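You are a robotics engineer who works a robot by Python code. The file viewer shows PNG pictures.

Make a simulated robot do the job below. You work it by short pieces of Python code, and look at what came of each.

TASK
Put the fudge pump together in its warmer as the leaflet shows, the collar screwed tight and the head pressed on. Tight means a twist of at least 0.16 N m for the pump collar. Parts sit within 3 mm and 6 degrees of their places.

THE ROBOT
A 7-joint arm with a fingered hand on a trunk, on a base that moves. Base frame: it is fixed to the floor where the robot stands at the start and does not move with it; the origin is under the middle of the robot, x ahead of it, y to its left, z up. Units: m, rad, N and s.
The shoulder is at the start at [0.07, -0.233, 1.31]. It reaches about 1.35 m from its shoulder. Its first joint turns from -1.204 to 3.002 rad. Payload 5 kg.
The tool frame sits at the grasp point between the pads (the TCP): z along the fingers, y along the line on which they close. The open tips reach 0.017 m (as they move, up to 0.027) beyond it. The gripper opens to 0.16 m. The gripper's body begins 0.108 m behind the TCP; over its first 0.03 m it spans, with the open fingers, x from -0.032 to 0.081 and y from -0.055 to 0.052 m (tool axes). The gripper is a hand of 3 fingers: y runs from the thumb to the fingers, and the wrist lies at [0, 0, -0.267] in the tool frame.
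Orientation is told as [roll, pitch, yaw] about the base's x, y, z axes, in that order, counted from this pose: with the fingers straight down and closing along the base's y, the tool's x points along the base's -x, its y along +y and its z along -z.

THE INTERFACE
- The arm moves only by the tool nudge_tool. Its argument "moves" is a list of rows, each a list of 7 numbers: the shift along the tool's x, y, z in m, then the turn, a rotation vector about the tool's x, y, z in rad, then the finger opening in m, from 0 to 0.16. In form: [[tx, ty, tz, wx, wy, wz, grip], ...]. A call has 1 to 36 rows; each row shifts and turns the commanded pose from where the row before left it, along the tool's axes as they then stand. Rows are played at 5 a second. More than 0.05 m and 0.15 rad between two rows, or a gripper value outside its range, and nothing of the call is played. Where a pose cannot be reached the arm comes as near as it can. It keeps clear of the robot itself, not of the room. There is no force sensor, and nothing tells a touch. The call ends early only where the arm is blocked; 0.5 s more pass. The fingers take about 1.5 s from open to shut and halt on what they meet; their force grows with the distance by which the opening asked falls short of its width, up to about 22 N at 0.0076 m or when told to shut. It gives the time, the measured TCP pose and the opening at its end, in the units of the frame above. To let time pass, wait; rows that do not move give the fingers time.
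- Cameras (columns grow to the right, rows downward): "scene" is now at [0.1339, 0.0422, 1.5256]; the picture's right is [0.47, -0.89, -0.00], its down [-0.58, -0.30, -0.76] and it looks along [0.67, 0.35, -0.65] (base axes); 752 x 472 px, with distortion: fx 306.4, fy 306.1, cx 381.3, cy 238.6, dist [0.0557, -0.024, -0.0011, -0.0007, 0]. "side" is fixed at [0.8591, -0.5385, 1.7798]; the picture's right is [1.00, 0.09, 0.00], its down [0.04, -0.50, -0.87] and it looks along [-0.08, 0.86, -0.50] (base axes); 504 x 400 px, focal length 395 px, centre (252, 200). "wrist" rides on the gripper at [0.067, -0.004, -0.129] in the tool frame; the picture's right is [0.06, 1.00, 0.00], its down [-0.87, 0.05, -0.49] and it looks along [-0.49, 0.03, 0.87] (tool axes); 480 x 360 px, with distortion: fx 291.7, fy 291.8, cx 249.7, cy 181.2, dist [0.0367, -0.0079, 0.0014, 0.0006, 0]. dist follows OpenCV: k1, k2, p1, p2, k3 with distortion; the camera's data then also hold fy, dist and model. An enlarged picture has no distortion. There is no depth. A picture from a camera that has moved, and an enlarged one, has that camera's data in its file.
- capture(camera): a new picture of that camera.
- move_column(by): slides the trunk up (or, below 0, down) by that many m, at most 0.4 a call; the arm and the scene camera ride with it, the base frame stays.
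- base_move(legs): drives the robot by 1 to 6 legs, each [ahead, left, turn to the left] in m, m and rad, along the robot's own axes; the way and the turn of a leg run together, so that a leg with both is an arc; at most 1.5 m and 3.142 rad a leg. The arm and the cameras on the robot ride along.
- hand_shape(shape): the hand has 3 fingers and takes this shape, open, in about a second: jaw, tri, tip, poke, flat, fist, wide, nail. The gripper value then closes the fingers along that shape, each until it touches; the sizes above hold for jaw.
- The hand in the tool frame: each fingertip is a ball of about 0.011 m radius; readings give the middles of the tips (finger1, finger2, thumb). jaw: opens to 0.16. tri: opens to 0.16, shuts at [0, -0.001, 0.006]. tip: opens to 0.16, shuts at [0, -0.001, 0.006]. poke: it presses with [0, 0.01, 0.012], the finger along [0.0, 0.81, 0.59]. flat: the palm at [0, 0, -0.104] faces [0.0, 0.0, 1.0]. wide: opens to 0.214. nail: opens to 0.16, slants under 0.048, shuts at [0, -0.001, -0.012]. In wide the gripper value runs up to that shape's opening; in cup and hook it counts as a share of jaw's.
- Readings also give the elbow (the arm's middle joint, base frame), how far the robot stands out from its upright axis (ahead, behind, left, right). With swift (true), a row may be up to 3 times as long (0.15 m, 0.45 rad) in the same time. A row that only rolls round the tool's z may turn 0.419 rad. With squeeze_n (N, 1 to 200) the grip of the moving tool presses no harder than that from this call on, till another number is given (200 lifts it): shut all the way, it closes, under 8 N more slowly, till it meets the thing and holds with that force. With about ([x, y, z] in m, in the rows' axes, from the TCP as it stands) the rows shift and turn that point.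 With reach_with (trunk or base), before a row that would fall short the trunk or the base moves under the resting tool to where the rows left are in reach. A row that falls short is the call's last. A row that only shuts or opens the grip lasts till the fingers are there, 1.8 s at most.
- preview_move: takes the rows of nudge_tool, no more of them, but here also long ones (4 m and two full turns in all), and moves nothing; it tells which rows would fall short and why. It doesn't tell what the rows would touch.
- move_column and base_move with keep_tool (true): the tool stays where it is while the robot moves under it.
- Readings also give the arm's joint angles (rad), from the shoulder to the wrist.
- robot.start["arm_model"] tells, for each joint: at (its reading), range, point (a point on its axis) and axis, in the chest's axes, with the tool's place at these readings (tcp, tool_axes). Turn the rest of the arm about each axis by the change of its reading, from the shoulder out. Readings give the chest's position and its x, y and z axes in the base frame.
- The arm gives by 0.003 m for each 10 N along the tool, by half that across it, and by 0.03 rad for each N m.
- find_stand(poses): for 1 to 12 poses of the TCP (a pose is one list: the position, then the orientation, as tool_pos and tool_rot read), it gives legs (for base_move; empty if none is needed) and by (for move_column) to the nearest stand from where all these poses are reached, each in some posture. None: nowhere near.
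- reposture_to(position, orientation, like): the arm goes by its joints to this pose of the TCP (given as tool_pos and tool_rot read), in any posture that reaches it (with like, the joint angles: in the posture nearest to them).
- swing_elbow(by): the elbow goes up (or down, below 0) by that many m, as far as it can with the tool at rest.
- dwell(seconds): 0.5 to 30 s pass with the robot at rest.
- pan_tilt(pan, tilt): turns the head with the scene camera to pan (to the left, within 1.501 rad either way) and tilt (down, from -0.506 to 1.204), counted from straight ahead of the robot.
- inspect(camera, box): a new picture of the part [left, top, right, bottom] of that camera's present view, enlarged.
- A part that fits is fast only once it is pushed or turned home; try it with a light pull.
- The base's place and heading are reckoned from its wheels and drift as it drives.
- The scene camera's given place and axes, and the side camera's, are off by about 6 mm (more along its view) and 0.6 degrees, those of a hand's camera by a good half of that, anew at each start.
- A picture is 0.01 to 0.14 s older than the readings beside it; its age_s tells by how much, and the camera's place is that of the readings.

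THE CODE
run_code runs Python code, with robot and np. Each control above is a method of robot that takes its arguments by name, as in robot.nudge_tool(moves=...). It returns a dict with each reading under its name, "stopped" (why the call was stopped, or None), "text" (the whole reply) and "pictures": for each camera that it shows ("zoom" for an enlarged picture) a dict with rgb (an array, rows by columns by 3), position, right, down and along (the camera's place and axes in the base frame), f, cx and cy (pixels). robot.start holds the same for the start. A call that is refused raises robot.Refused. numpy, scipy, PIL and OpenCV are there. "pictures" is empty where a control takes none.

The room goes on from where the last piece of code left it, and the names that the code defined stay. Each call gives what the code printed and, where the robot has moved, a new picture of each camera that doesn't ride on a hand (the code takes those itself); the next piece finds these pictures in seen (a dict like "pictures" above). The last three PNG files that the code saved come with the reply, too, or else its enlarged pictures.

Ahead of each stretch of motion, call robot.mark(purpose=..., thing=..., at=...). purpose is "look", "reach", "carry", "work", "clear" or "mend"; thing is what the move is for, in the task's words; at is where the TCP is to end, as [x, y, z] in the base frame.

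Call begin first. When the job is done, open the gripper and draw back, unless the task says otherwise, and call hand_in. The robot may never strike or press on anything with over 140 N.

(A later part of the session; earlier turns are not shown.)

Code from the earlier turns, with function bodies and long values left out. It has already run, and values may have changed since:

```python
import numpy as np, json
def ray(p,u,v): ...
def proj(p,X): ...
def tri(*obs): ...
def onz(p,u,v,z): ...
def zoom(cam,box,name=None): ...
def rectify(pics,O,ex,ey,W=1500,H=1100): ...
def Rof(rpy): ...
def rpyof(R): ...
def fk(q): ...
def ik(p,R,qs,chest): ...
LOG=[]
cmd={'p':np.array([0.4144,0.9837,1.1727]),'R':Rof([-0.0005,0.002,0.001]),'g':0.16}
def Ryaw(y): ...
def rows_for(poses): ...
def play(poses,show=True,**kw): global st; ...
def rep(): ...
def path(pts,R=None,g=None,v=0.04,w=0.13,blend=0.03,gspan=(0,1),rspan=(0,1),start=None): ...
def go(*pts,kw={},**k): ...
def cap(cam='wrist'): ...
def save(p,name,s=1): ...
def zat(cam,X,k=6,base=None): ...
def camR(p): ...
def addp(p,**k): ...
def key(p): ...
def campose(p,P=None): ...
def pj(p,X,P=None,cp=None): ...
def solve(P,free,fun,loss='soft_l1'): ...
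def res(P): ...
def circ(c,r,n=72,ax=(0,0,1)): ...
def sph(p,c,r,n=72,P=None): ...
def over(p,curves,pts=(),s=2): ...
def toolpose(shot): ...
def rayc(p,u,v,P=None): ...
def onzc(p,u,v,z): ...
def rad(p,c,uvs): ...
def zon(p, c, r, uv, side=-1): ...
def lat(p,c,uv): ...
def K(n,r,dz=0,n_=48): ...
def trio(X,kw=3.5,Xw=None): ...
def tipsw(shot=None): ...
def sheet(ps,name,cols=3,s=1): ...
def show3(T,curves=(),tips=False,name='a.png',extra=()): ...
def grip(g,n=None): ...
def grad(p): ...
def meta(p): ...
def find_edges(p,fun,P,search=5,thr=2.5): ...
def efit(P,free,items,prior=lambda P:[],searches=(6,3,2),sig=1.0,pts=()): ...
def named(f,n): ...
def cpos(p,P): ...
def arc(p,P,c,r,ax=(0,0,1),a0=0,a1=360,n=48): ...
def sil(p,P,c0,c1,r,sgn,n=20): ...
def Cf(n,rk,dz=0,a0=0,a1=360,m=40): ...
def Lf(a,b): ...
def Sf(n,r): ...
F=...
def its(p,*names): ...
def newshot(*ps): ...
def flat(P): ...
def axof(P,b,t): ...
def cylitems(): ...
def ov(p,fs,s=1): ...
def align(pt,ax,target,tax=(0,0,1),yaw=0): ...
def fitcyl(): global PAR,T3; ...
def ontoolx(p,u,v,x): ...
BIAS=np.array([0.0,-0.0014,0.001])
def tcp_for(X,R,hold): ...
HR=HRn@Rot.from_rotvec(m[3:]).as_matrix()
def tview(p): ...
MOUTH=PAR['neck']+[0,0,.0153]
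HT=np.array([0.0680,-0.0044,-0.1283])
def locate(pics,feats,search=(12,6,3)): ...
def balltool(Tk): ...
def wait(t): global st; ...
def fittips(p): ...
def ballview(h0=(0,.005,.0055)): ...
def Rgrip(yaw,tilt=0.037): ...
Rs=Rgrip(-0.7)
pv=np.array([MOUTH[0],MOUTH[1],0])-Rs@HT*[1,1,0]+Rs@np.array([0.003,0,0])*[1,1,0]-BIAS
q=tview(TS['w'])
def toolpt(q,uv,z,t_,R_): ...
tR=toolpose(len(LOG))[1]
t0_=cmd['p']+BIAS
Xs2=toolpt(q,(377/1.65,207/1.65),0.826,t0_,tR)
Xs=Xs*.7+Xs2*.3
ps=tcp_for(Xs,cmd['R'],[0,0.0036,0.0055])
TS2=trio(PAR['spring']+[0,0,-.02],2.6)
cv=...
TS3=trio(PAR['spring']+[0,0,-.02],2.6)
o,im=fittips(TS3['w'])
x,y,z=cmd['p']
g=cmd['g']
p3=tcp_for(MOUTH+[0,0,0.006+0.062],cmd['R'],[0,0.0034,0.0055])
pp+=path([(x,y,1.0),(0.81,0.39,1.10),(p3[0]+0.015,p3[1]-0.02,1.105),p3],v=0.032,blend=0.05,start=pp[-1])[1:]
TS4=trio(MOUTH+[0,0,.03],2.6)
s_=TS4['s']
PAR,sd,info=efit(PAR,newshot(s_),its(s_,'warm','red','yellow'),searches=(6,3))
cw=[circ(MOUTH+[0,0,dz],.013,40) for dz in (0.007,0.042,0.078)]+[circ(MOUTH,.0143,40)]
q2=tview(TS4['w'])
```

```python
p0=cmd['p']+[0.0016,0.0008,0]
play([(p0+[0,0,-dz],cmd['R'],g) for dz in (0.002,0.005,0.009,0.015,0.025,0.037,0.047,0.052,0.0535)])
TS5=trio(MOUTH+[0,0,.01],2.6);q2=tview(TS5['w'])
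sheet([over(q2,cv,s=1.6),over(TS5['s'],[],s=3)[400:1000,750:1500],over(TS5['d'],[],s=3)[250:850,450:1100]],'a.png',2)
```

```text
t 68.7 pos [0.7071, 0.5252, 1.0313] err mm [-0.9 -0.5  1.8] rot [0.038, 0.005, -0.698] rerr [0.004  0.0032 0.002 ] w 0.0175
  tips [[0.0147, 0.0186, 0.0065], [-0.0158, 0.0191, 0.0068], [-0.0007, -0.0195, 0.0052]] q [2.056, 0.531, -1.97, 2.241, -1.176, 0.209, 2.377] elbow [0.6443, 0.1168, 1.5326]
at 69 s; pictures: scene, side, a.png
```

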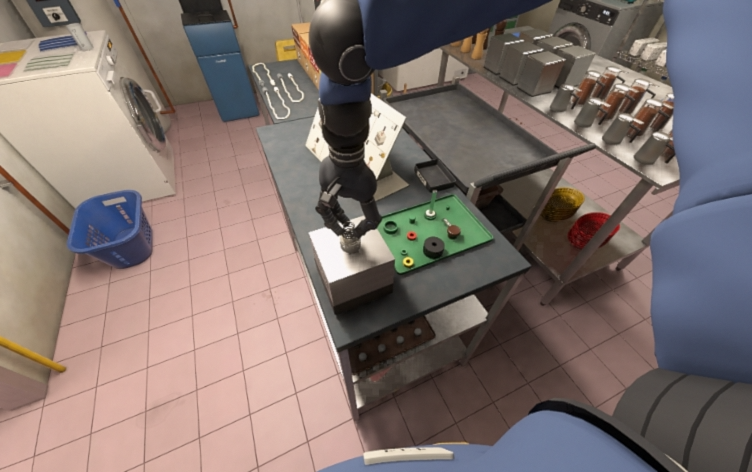

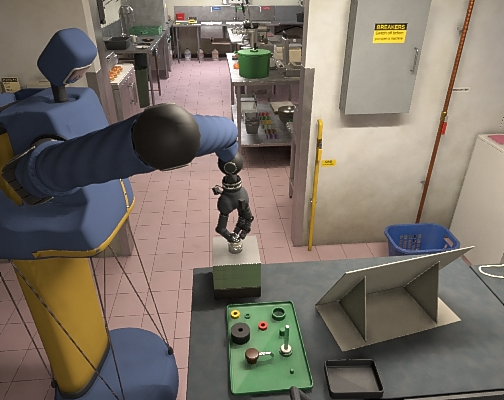

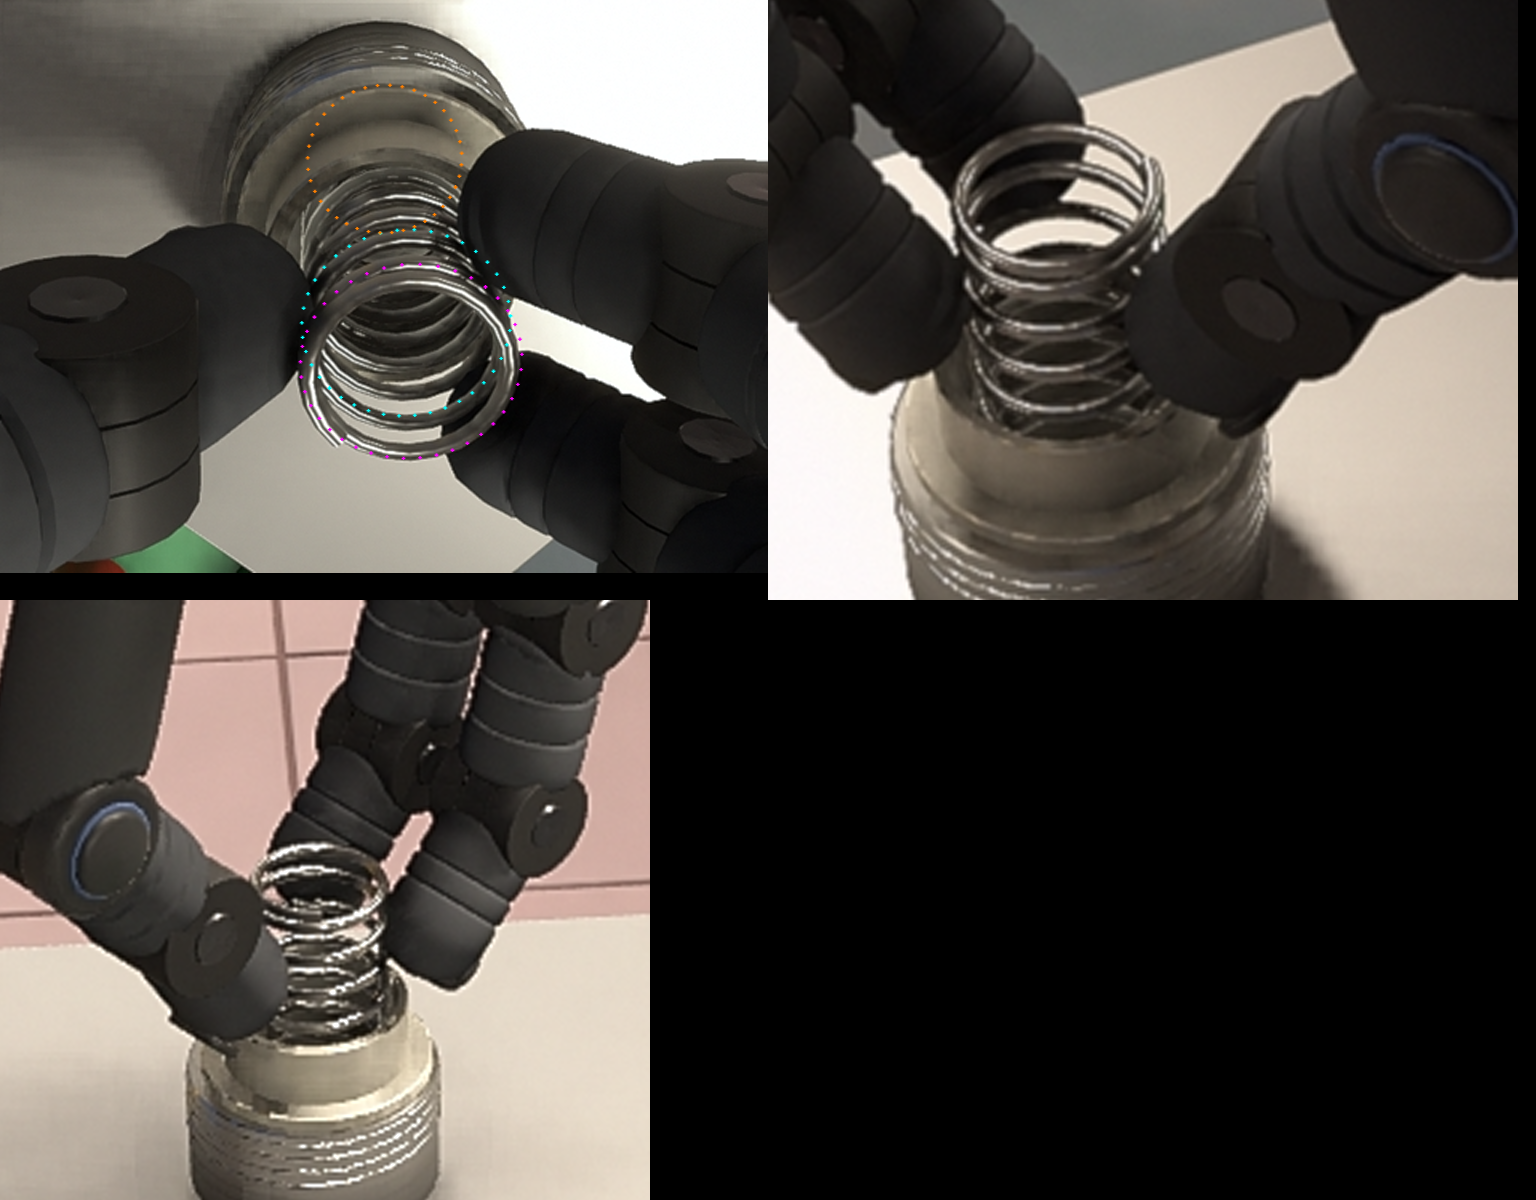

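```python
robot.mark(purpose='clear',thing='spring',at=cmd['p'].tolist())
play([(cmd['p'].copy(),cmd['R'].copy(),0.028)],show=False)
Rp=Rgrip(-0.7,0.05)
HOLDP=np.array([0.0080,0.0006,0.0056])
pr=tcp_for(PAR['rod']+[0,0,-0.011],Rp,HOLDP);print(pr)
chk=zat('scene',MOUTH,6)
save(chk,'b.png')
```

```text
[0.8938 0.2399 0.922 ]
at 70 s; pictures: scene, side, b.png
```

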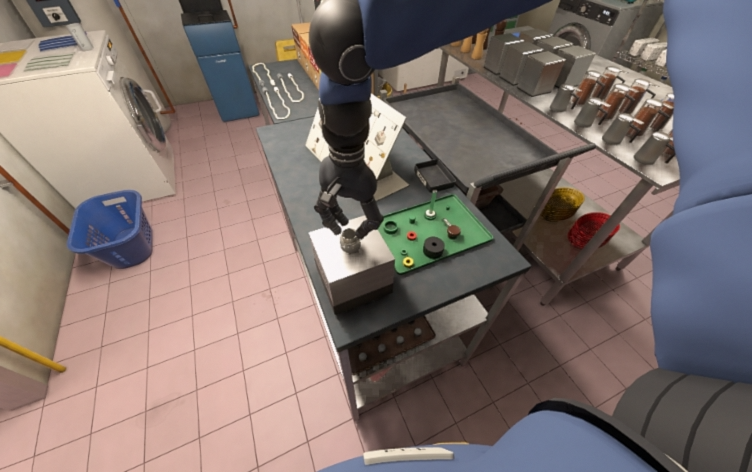

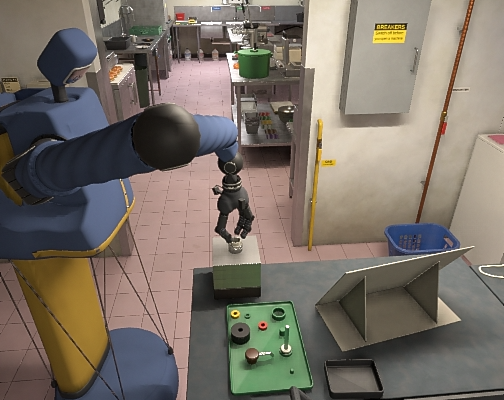

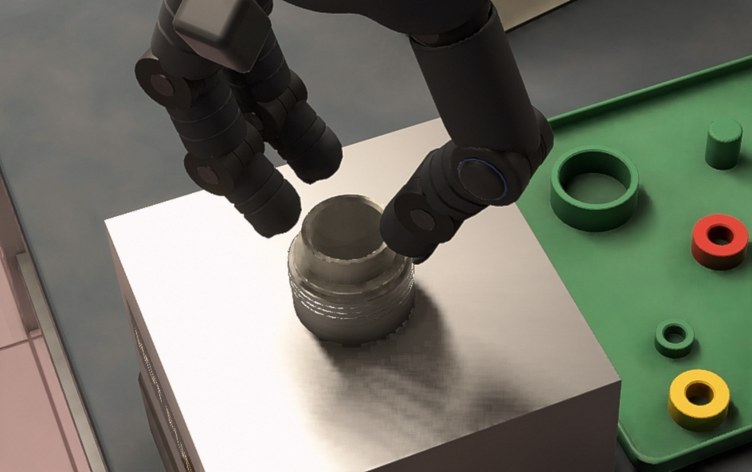

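```python
robot.mark(purpose='reach',thing='plunger',at=pr.tolist())
x,y,z=cmd['p']
pv2=pv+Rs@np.array([0.017,0,0])*[1,1,0]
go((x+0.008,y-0.006,1.045),pv2,R=Rp,v=0.025,blend=0.015)
w=cap();wz=zat('wrist',MOUTH+[0,0,-.02],4.5,w);q=tview(wz)
t_,R_=cmd['p']+BIAS,toolpose(len(LOG))[1]
Q=dict(PAR);Q['h']=R_.T@(MOUTH-t_);zz=Q['h'][2];axv=R_.T@np.array([0,0,1.])
Q,sd,info=efit(Q,['h'],[(q,named(lambda p,P,r=r:arc(p,P,P['h']-axv*dz,r,axv),'m')) for r,dz in ((.0143,.0012),)],prior=lambda P:[(P['h'][2:]-zz)/.0005],searches=(12,6,3));print(Q['h'],R_.T@(MOUTH-t_),info)
sheet([over(q,[circ(Q['h']-axv*.0012,.0143,40,axv)],s=1.65),over(q,[circ(Q['h']-axv*d,.0127,40,axv) for d in (.03,.04,.05,.06)],s=1.65)],'a.png',2)
```

```text
t 71.2 pos [0.7517, 0.502, 1.0452] err mm [ 0.4 -1.7  0.2] rot [0.05, 0.001, -0.699] rerr [0.0006 0.0008 0.001 ] w 0.0266
  tips [[0.0151, 0.0249, 0.0057], [-0.0156, 0.0243, 0.0068], [-0.0001, -0.0254, 0.0049]] q [2.073, 0.569, -1.99, 2.162, -1.187, 0.239, 2.262] elbow [0.6311, 0.0964, 1.5329]
[ 0.0483 -0.0097  0.0321] [ 0.048  -0.0109  0.035 ] [('tool', 0, 'm', 48, 0.24)]
at 71 s; pictures: scene, side, a.png
```

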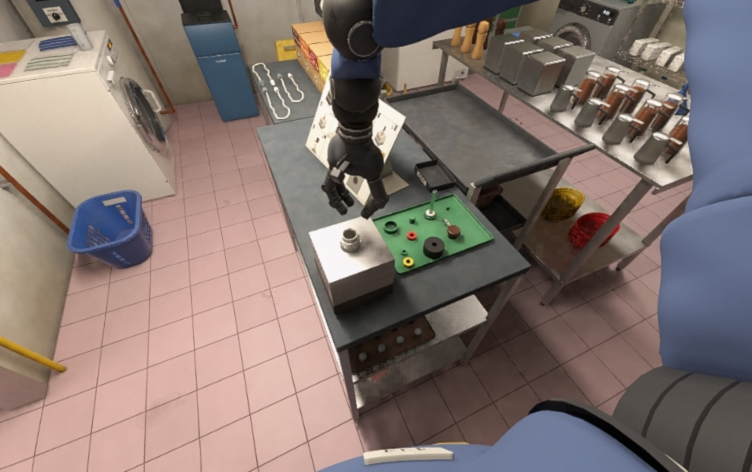

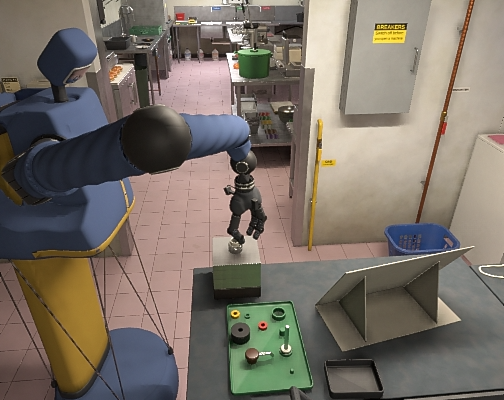

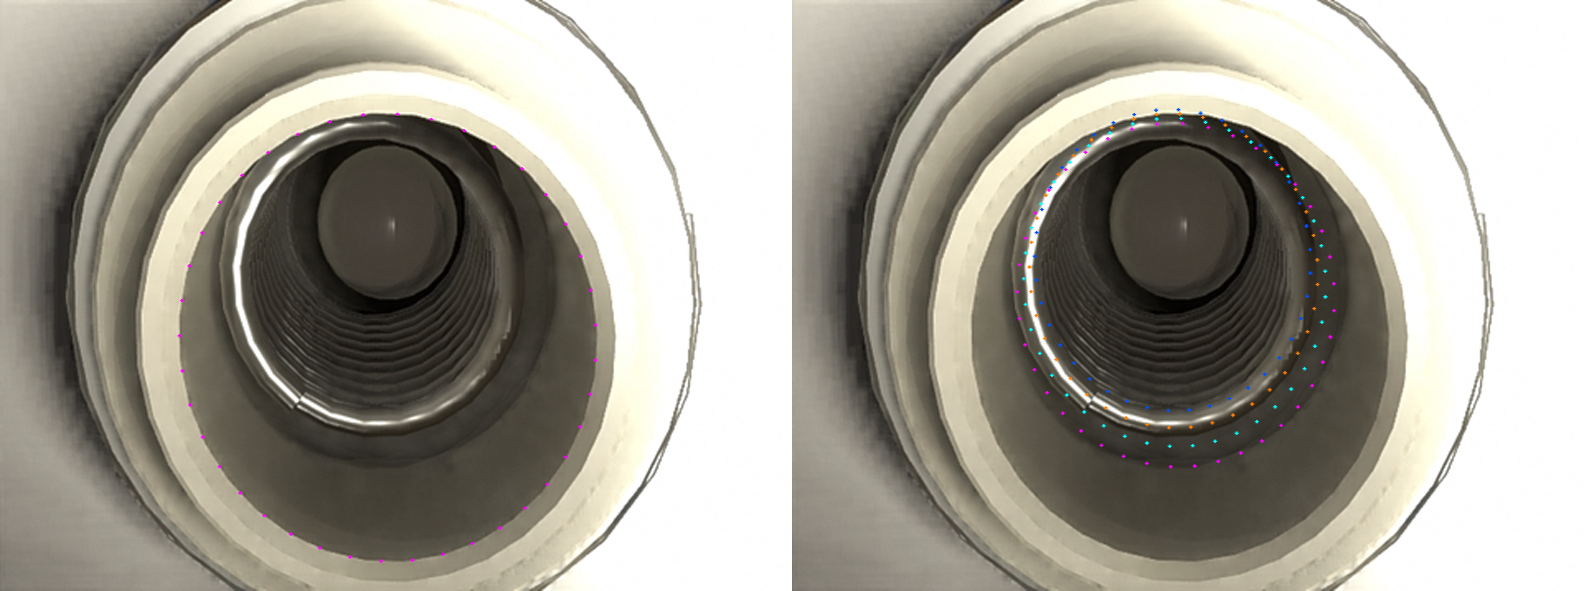

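```python
go((pr[0]-0.02,pr[1]+0.04,1.02),pr+[0,0,0.055],pr+[0,0,0.028],g=0.022,v=0.038,blend=0.04)
TP=trio(PAR['rod']+[0,0,-.03],2.6)
q=tview(TP['w']);t_,R_=cmd['p']+BIAS,toolpose(len(LOG))[1]
cw=[circ(PAR['rod']-[0,0,.001],.0055,24),circ(PAR['rod']-[0,0,.089],.0137,40),circ(PAR['rod']-[0,0,.095],.0185,40)]
cv=[(c-t_)@R_ for c in cw]
s_=TP['s'];PAR,sd,info=efit(PAR,newshot(s_),its(s_,'warm','red','collar','hold'),searches=(6,3))
sheet([over(q,cv,s=1.6),over(s_,cw,s=3)[400:1000,750:1500],over(TP['d'],cw,s=3)[350:950,450:1100],over(TP['full'],[],s=1.6)],'a.png',2)
```

```text
t 74.0 pos [0.8924, 0.2393, 0.9511] err mm [-1.4 -0.6  1.1] rot [0.049, 0.002, -0.699] rerr [0.0005 0.0022 0.001 ] w 0.0235
  tips [[0.0151, 0.0222, 0.0055], [-0.0151, 0.0214, 0.0056], [0.0004, -0.0243, 0.0048]] q [1.998, 0.84, -2.203, 1.798, -1.162, 0.199, 1.614] elbow [0.5629, -0.028, 1.4533]
at 74 s; pictures: scene, side, a.png
```

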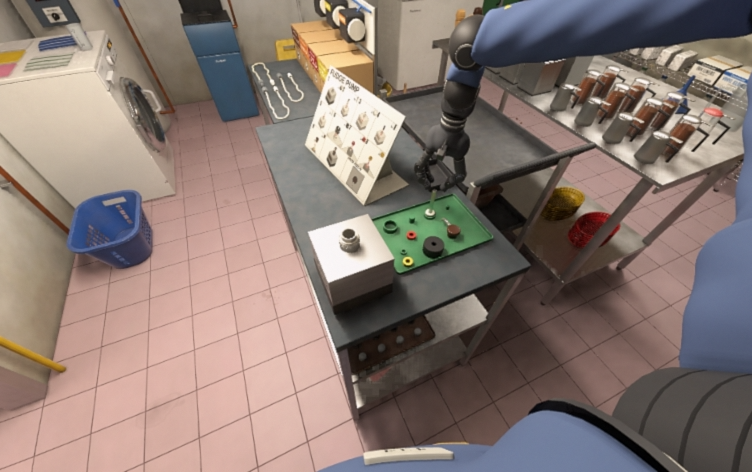

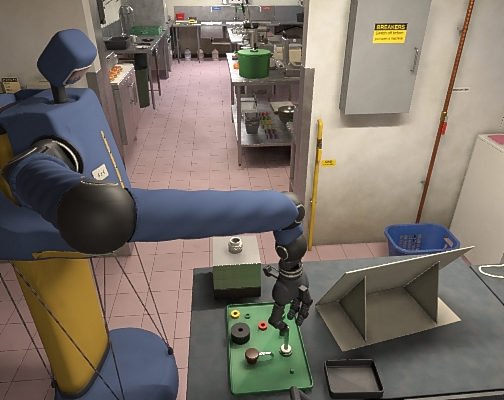

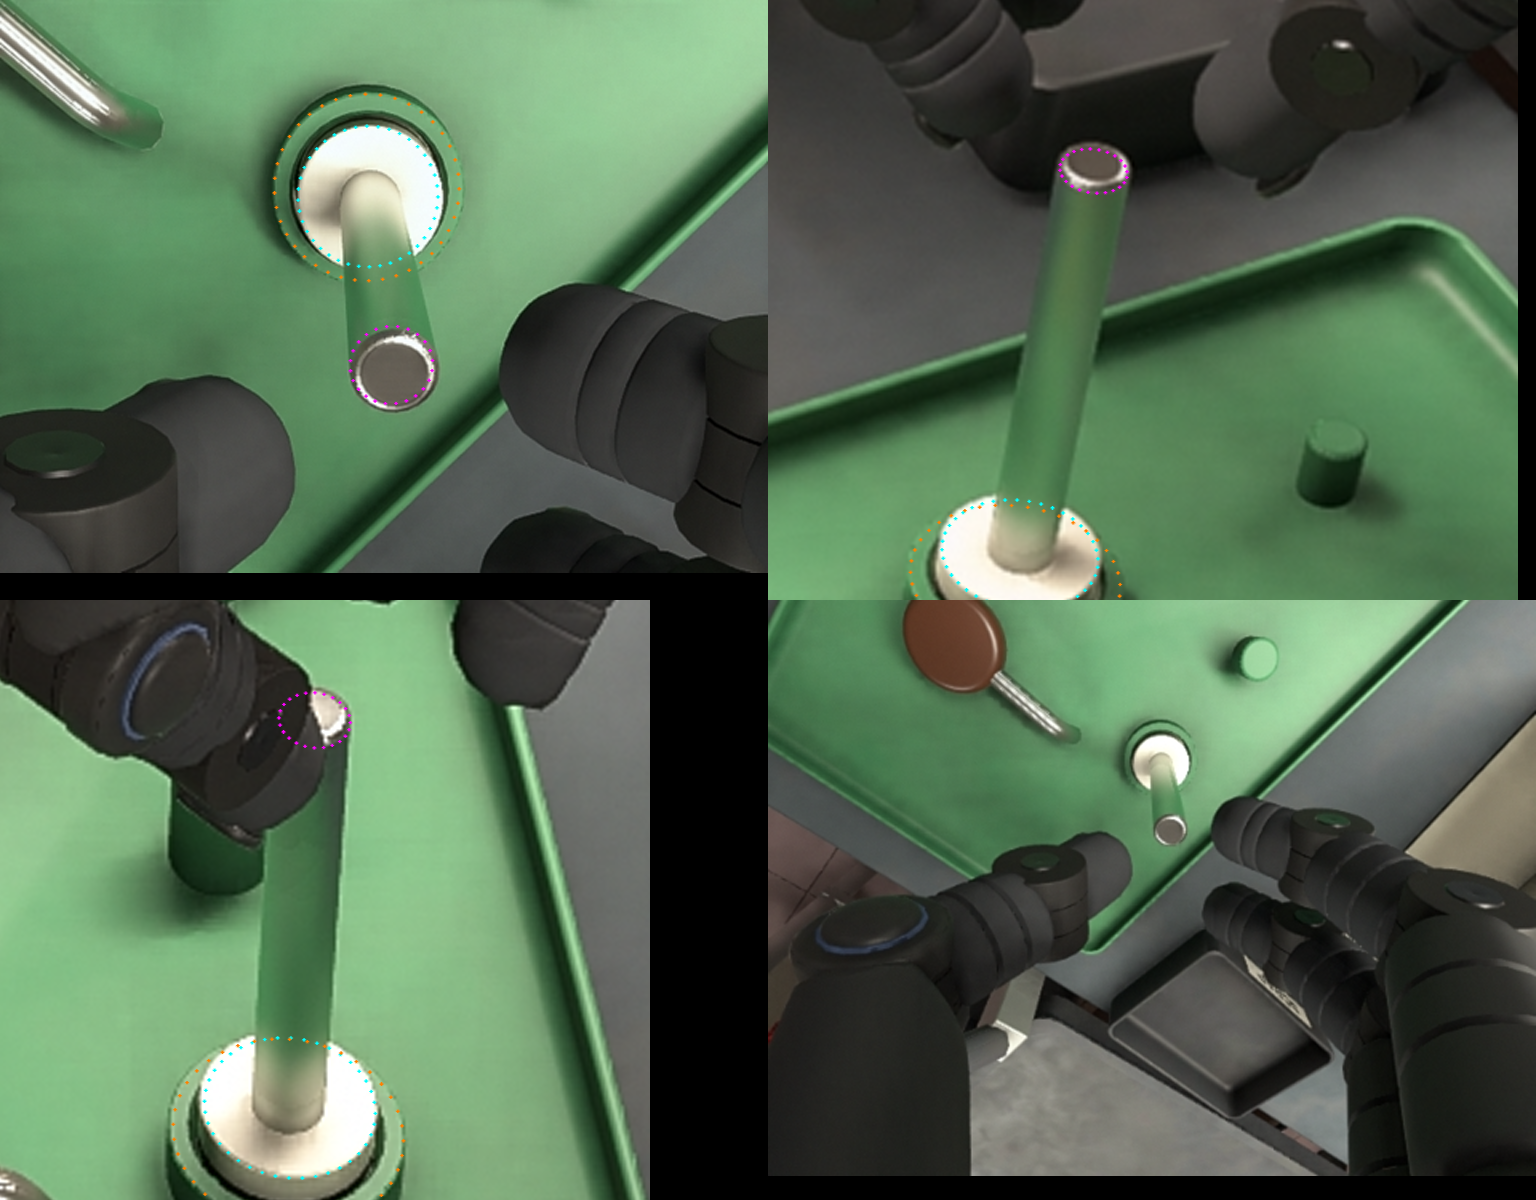

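```python
robot.mark(purpose='reach',thing='plunger',at=pr.tolist())
go(pr+cmd['R']@np.array([-0.0003,0.0003,0]),v=0.014)
def rodview():
    Tk={'w':zat('wrist',(250,150),3),'s':zat('scene',cmd['p']+[0,0,-.03],6),'d':zat('side',cmd['p']+[0,0,-.03],6)}
    q=tview(Tk['w']);o,im=fittips(Tk['w']);print('tips',np.round(o,1).tolist())
    axv=cmd['R'].T@np.array([0,0,1.]);Q=dict(PAR);Q['h']=HOLDP+axv*0.010;zz=Q['h'][2]
    Q,sd,info=efit(Q,['h'],[(q,named(lambda p,P:arc(p,P,P['h'],.0058,axv,60,300,30),'m'))],prior=lambda P:[(P['h'][2:]-zz)/.0001],searches=(14,6,3));print('rod at tips',(Q['h']-axv*.010)*1e3,info)
    sheet([over(q,[circ(Q['h'],.0058,30,axv),circ(Q['h']-axv*.088,.0141,40,axv)],s=1.6),over(Tk['s'],[],s=2.5)[250:850,550:1350]],'a.png',2);return Tk
TP2=rodview()
```

```text
t 75.2 pos [0.8944, 0.24, 0.9224] err mm [0.1 0.1 0.3] rot [0.049, 0.002, -0.699] rerr [0.0005 0.0022 0.001 ] w 0.0235
  tips [[0.0151, 0.0222, 0.0055], [-0.0151, 0.0214, 0.0056], [0.0004, -0.0243, 0.0048]] q [1.955, 0.836, -2.201, 1.787, -1.138, 0.169, 1.613] elbow [0.572, -0.0258, 1.4383]
tips [[15.6, 22.3], [-14.6, 22.6], [0.2, -23.1]]
rod at tips [ 7.3624 -0.5169  5.5806] [('tool', 0, 'm', 29, 0.7)]
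at 75 s; pictures: scene, side, a.png
```

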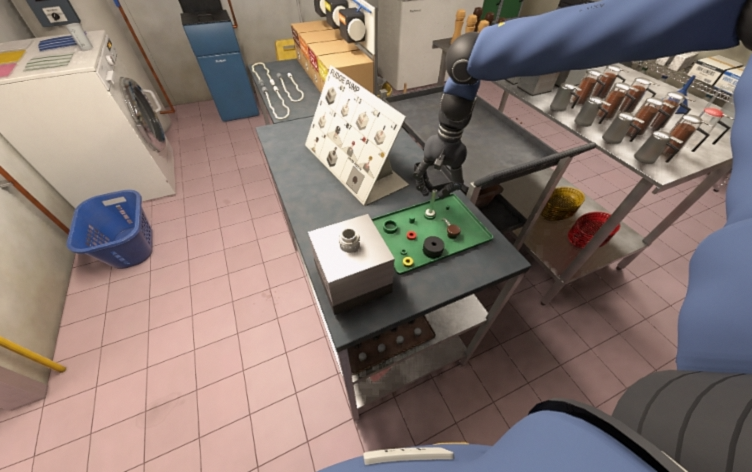

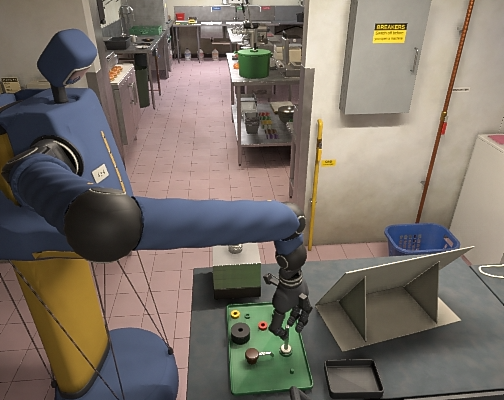

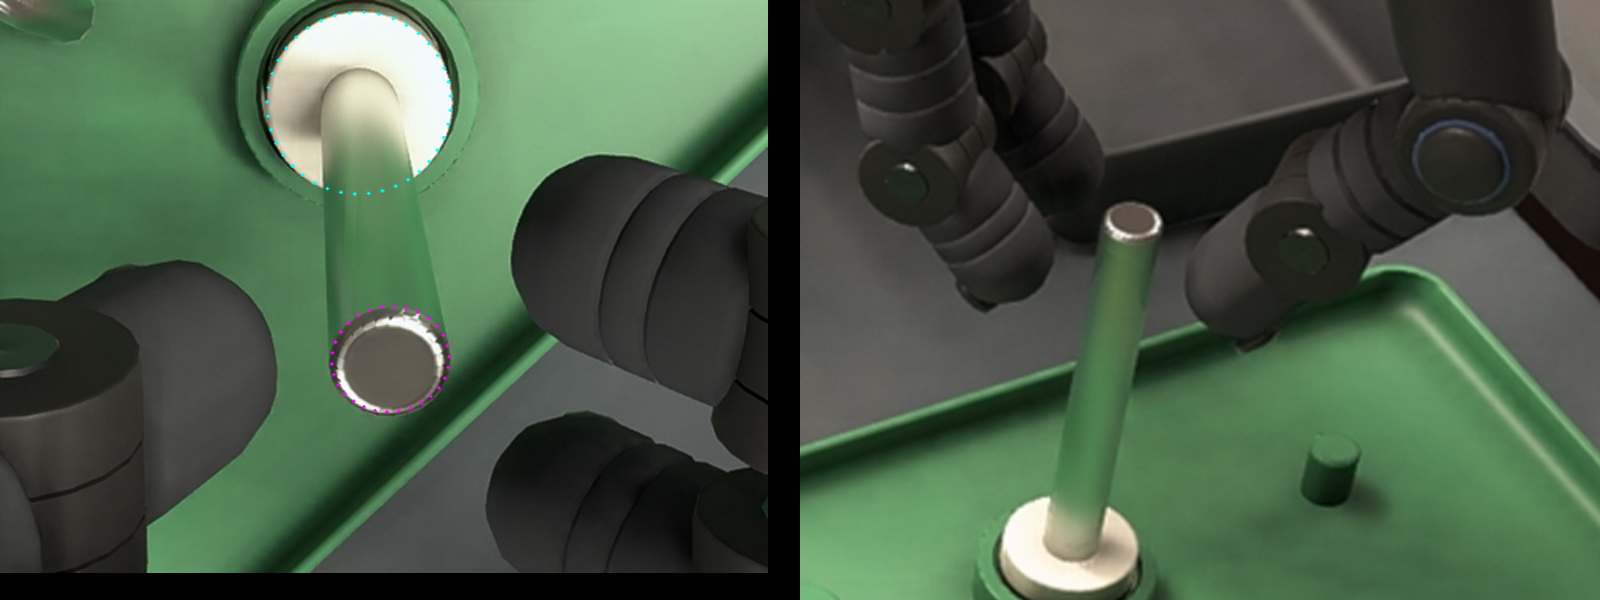

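```python
p0=cmd['p']+cmd['R']@np.array([-0.0008,-0.0008,0])
play([(p0,cmd['R'],0.014),(p0,cmd['R'],0.003),(p0,cmd['R'],0.003),(p0,cmd['R'],0.003)],squeeze_n=6)
TP3=rodview()
```

```text
t 76.9 pos [0.8938, 0.2377, 0.9225] err mm [-0.6 -1.1  0.5] rot [0.049, 0.002, -0.699] rerr [0.0005 0.0022 0.001 ] w 0.0026
  tips [[0.0148, 0.0135, 0.0075], [-0.0145, 0.0058, 0.0046], [0.0006, -0.0139, 0.0037]] q [1.955, 0.84, -2.201, 1.787, -1.136, 0.169, 1.609] elbow [0.5676, -0.0258, 1.4358]
tips [[15.9, 13.7], [-15.6, 6.6], [-0.5, -12.0]]
rod at tips [8.2108 1.2558 5.5953] [('tool', 0, 'm', 30, 0.57)]
at 77 s; pictures: scene, side, a.png
```

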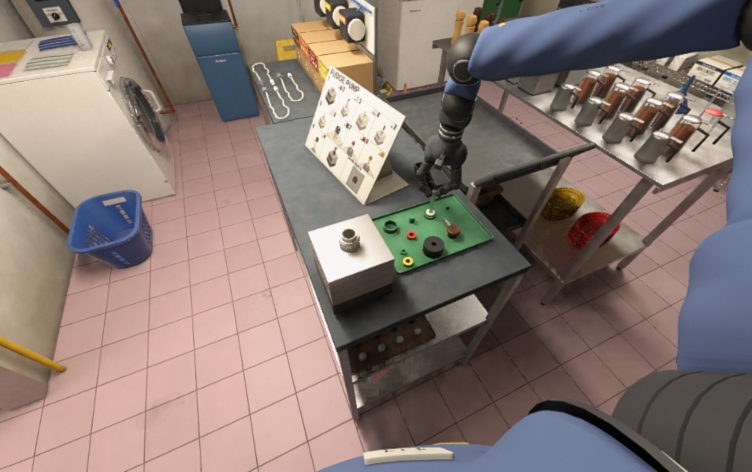

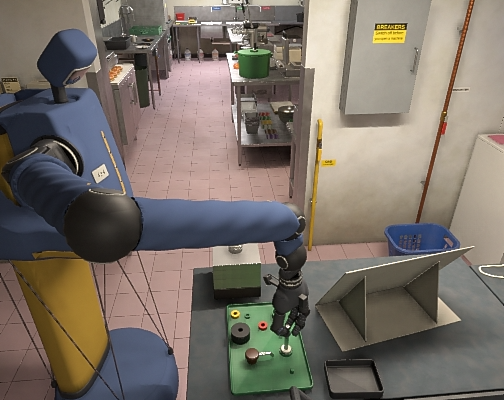

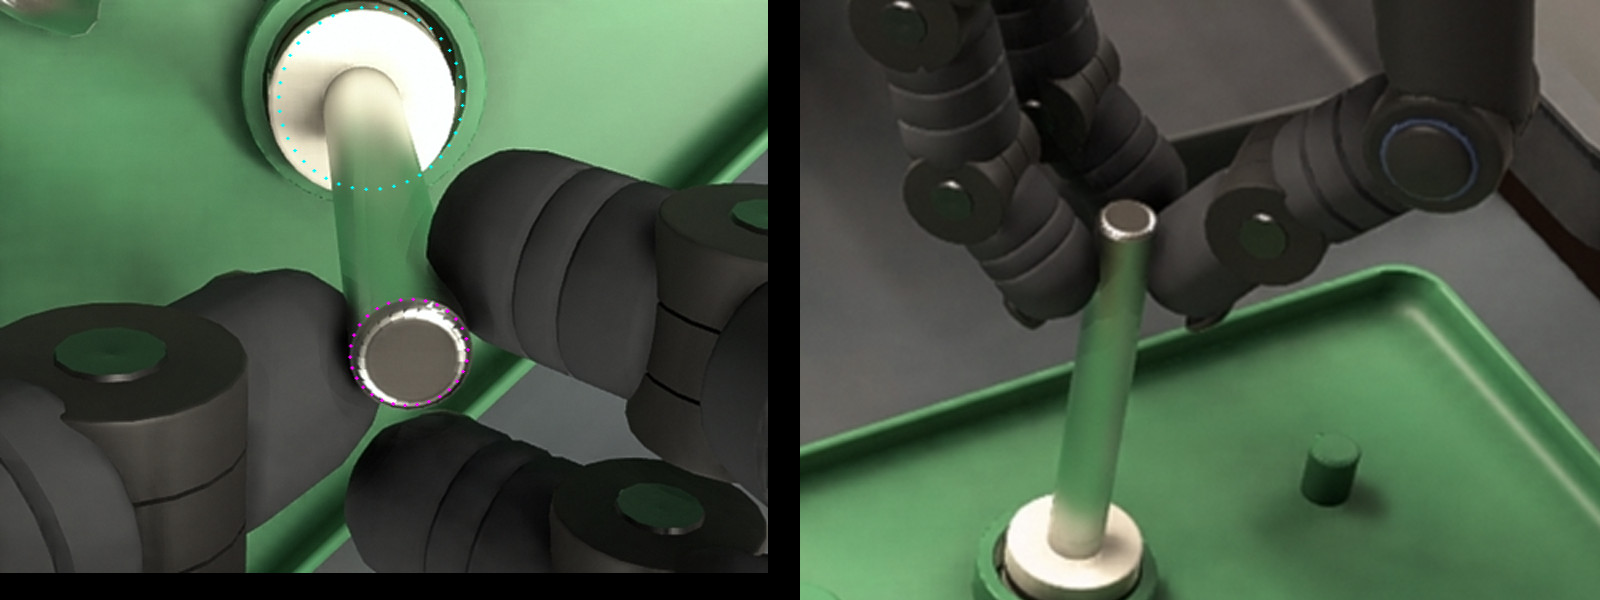

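```python
robot.mark(purpose='carry',thing='plunger',at=[0.714,0.522,1.06])
p0=cmd['p'].copy()
play([(p0+[0,0,dz],cmd['R'],0.003) for dz in (0.003,0.009,0.017,0.022)])
TP4=rodview()
```

```text
t 78.1 pos [0.8945, 0.2394, 0.9447] err mm [0.1 0.6 0.7] rot [0.049, 0.0, -0.699] rerr [-0.0008  0.0006  0.001 ] w 0.0017
  tips [[0.0148, 0.0135, 0.0075], [-0.0145, 0.0058, 0.0046], [0.0006, -0.0139, 0.0037]] q [1.979, 0.845, -2.187, 1.792, -1.166, 0.187, 1.609] elbow [0.5635, -0.0299, 1.446]
tips [[15.9, 13.4], [-15.7, 6.4], [-1.7, -12.8]]
rod at tips [8.3773 1.2707 5.6387] [('tool', 0, 'm', 30, 0.51)]
at 78 s; pictures: scene, side, a.png
```

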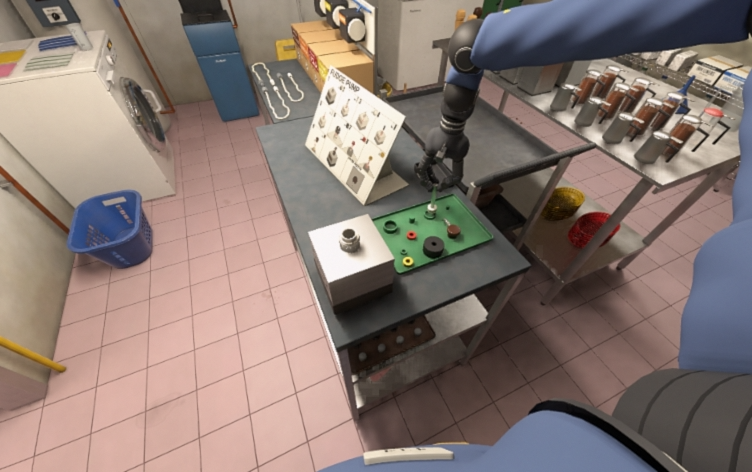

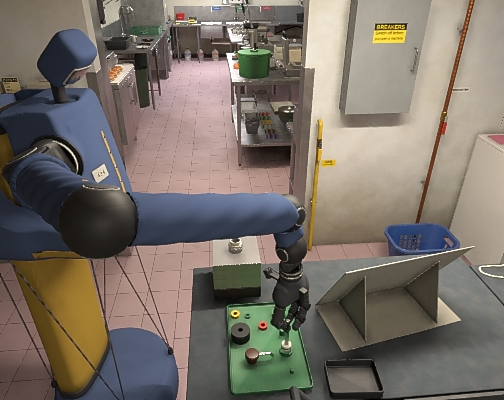

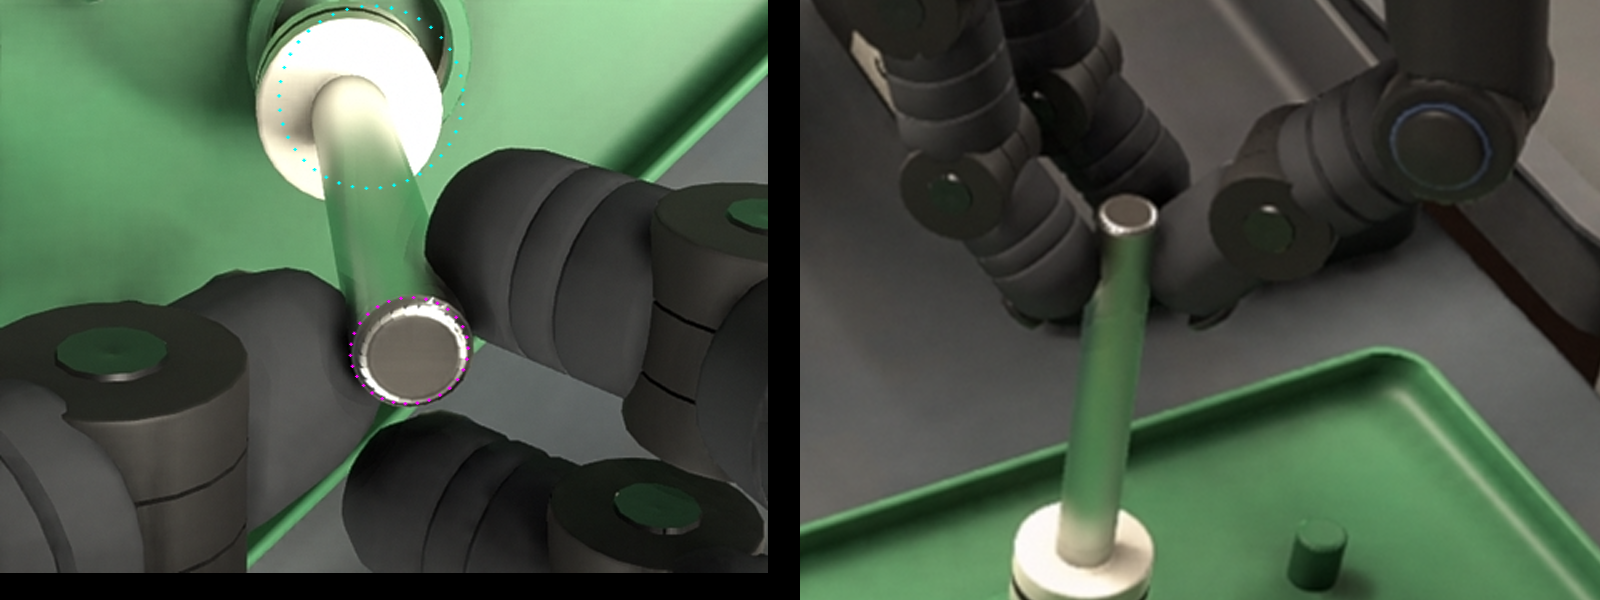

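```python
def plitems():
    ax=lambda P:axof(P,'pb','pt')
    sl=[named(lambda p,P,s=s:sil(p,P,P['pb']+ax(P)*.024,P['pt']-ax(P)*.026,P['rrod'][0],s),'sil%d'%s) for s in(1,-1)]
    ptop=named(lambda p,P:arc(p,P,P['pb']+ax(P)*P['hp'][0],P['rp'][0],ax(P),-150,150,40),'ptop')
    pbot=named(lambda p,P:arc(p,P,P['pb'],P['rp'][0]-.0004,ax(P),-60,60,16),'pbot')
    top=named(lambda p,P:arc(p,P,P['pt']-ax(P)*.001,P['rrod'][0],ax(P),90,270,20),'top')
    return sl,ptop,pbot,top
psl,ptop,pbot,ptp=plitems()
def wview(p,t,R):
    """wrist picture with its camera placed from a tool pose"""
    q=dict(p);M=R@HR;q.update(cam='tool',shot=0,position=t+R@HT,right=M[:,0],down=M[:,1],along=M[:,2]);return q
def fitpl(Tk,guess,free=('pb','pt'),st_feats=('warm','red','collar','hold'),sr=(10,5,3,2)):
    global PAR
    s_=Tk['s'];PAR,sd,info=efit(PAR,newshot(s_),its(s_,*st_feats),searches=(6,3))
    PAR['pt'],PAR['pb']=guess
    it=[(Tk[k],f) for k in('s','d') for f in psl+[ptop,ptp]]
    PAR,sd,info=efit(PAR,list(free),it,prior=lambda P:[np.array([np.linalg.norm(P['pt']-P['pb'])-.1038])/.0001],searches=sr);print(info)
    print('top',PAR['pt'],'bottom',PAR['pb'],'axis',axof(PAR,'pb','pt'),PAR['rrod'],PAR['rp'],PAR['hp'])
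PAR.update(rrod=np.array([.0059]),rp=np.array([.0141]),hp=np.array([.0145]))
t_,R_=cmd['p']+BIAS,cmd['R'];axv=R_.T@np.array([0,0,1.])
gt=t_+R_@(np.array([.0084,.0013,.0056])+axv*.011);gb=gt+[0,0,-.1038]+R_@np.array([-.0022,-.0043,0])
Tk={'s':zat('scene',cmd['p']+[0,0,-.05],6),'d':zat('side',cmd['p']+[0,0,-.05],6)}
fitpl(Tk,(gt,gb),free=('pb','pt','rrod','rp','hp'))
fs=psl+[ptop,pbot,ptp]
sheet([ov(Tk['s'],fs,3)[300:1100,750:1500],ov(Tk['d'],fs,3)[200:1000,450:1100],ov(wview(TP4['w'],t_,R_),fs,1.6)],'a.png',3)
```

```text
[('scene', 39, 'sil1', 15, 0.18), ('scene', 39, 'sil-1', 15, 0.26), ('scene', 39, 'ptop', 39, 0.27), ('scene', 39, 'top', 20, 0.5), ('side', 39, 'sil1', 14, 0.21), ('side', 39, 'sil-1', 13, 0.44), ('side', 39, 'ptop', 40, 0.22), ('side', 39, 'top', 20, 0.37)]
top [0.8883 0.2455 0.9517] bottom [0.8883 0.2404 0.848 ] axis [-0.0001  0.0484  0.9988] [0.0058] [0.0142] [0.0143]
at 78 s; pictures: a.png
```

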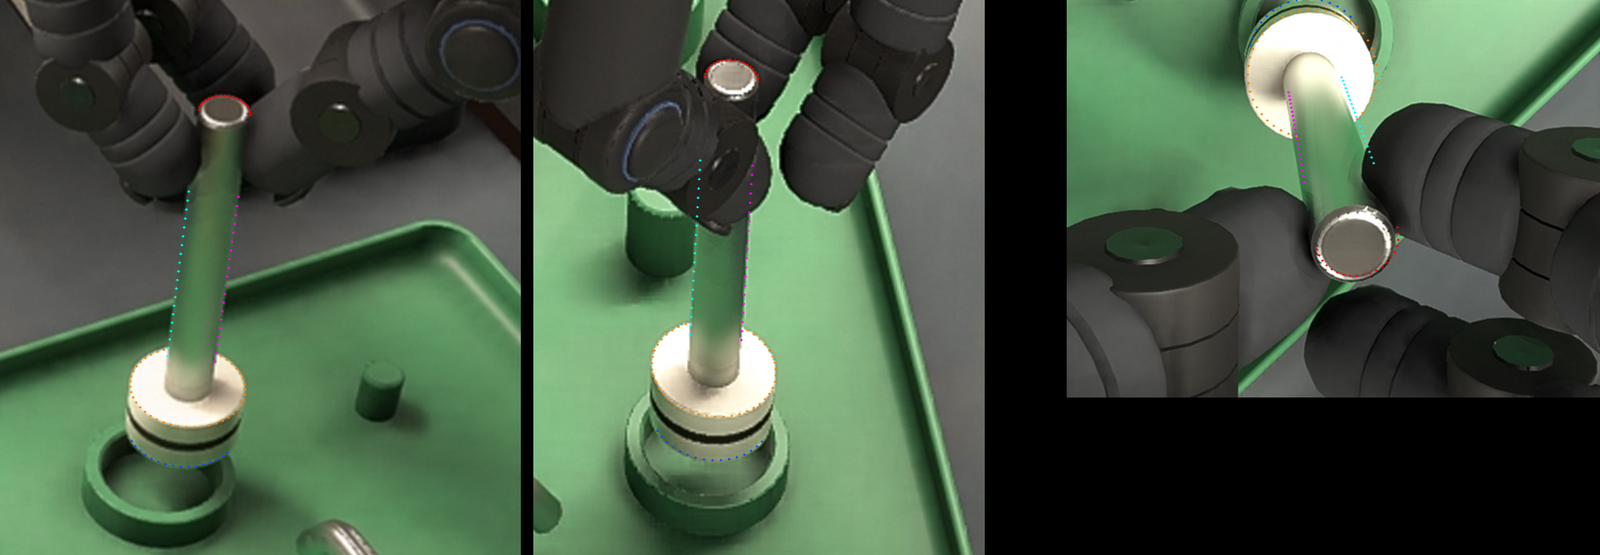

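```python
sm=zat('scene',MOUTH,6);dm=zat('side',MOUTH,6)
PAR['mouth']=MOUTH.copy();PAR['rmo']=np.array([.0173]);PAR['rmi']=np.array([.0146])
PAR,sd,info=efit(PAR,newshot(sm),its(sm,'warm','yellow','red'),searches=(4,2))
F['mouth']=[Cf('mouth','rmo',a0=90,a1=270,m=20),Cf('mouth','rmi',dz=-.0012,a0=90,a1=270,m=20),Cf('mouth',.0159,a0=-60,a1=60,m=16)]
PAR,sd,info=efit(PAR,['mouth'],its(sm,'mouth')+its(dm,'mouth'),searches=(3,2));print(PAR['mouth'],MOUTH,info)
sheet([ov(sm,F['mouth'],5)[900:1500,1500:2250],ov(dm,F['mouth'],5)[700:1300,900:1600]],'b.png',2)
MO=PAR['mouth'].copy()
p4,R4=align(PAR['pb'],axof(PAR,'pb','pt'),MO+[0,0,0.006]);print(p4,rpyof(R4))
x,y,z=cmd['p']
go((x,y+0.003,1.03),(0.82,0.37,1.135),(p4[0]+0.012,p4[1]-0.018,1.135),p4,R=R4,v=0.03,blend=0.06,rspan=(0.05,0.7))
Tk={'s':zat('scene',MO+[0,0,.045],6),'d':zat('side',MO+[0,0,.045],6),'w':zat('wrist',(250,125),2.6)}
fitpl(Tk,(MO+[0,0,.1098],MO+[0,0,.006]),st_feats=('warm','red','yellow'))
print('off mm',(PAR['pb']-MO)*1e3)
sheet([ov(Tk['s'],fs+F['mouth'],3)[100:1100,750:1500],ov(Tk['d'],fs+F['mouth'],3)[100:1100,450:1100],over(Tk['w'],[],s=1.6)],'a.png',3)
```

```text
[0.7093 0.5261 1.0103] [0.7087 0.5262 1.0106] [('scene', 39, 'mouth_rmo', 19, 0.35), ('scene', 39, 'mouth_rmi', 20, 0.6), ('scene', 39, 'mouth_0.0159', 10, 1.39), ('side', 39, 'mouth_rmo', 6, 0.16), ('side', 39, 'mouth_rmi', 14, 0.89), ('side', 39, 'mouth_0.0159', 15, 0.49)]
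[0.7154 0.5197 1.1122] [ 0.087   0.0313 -0.6994]
t 82.0 pos [0.7142, 0.5204, 1.1128] err mm [-1.2  0.7  0.6] rot [0.088, 0.03, -0.698] rerr [-0.0001 -0.0016  0.0014] w 0.0013
  tips [[0.0148, 0.0135, 0.0075], [-0.0145, 0.0058, 0.0046], [-0.0004, -0.0129, 0.0052]] q [2.189, 0.588, -1.95, 2.238, -1.155, 0.346, 2.349] elbow [0.5981, 0.0871, 1.5844]
[('scene', 40, 'sil1', 20, 0.19), ('scene', 40, 'sil-1', 14, 0.25), ('scene', 40, 'ptop', 32, 0.46), ('scene', 40, 'top', 19, 0.22), ('side', 40, 'sil1', 19, 0.24), ('side', 40, 'sil-1', 15, 0.24), ('side', 40, 'ptop', 34, 0.23), ('side', 40, 'top', 14, 0.24)]
top [0.7077 0.5241 1.1189] bottom [0.7082 0.526  1.0151] axis [-0.0041 -0.0183  0.9998] [0.0058] [0.0142] [0.0143]
off mm [-1.0874 -0.0557  4.8168]
at 82 s; pictures: scene, side, b.png, a.png
```

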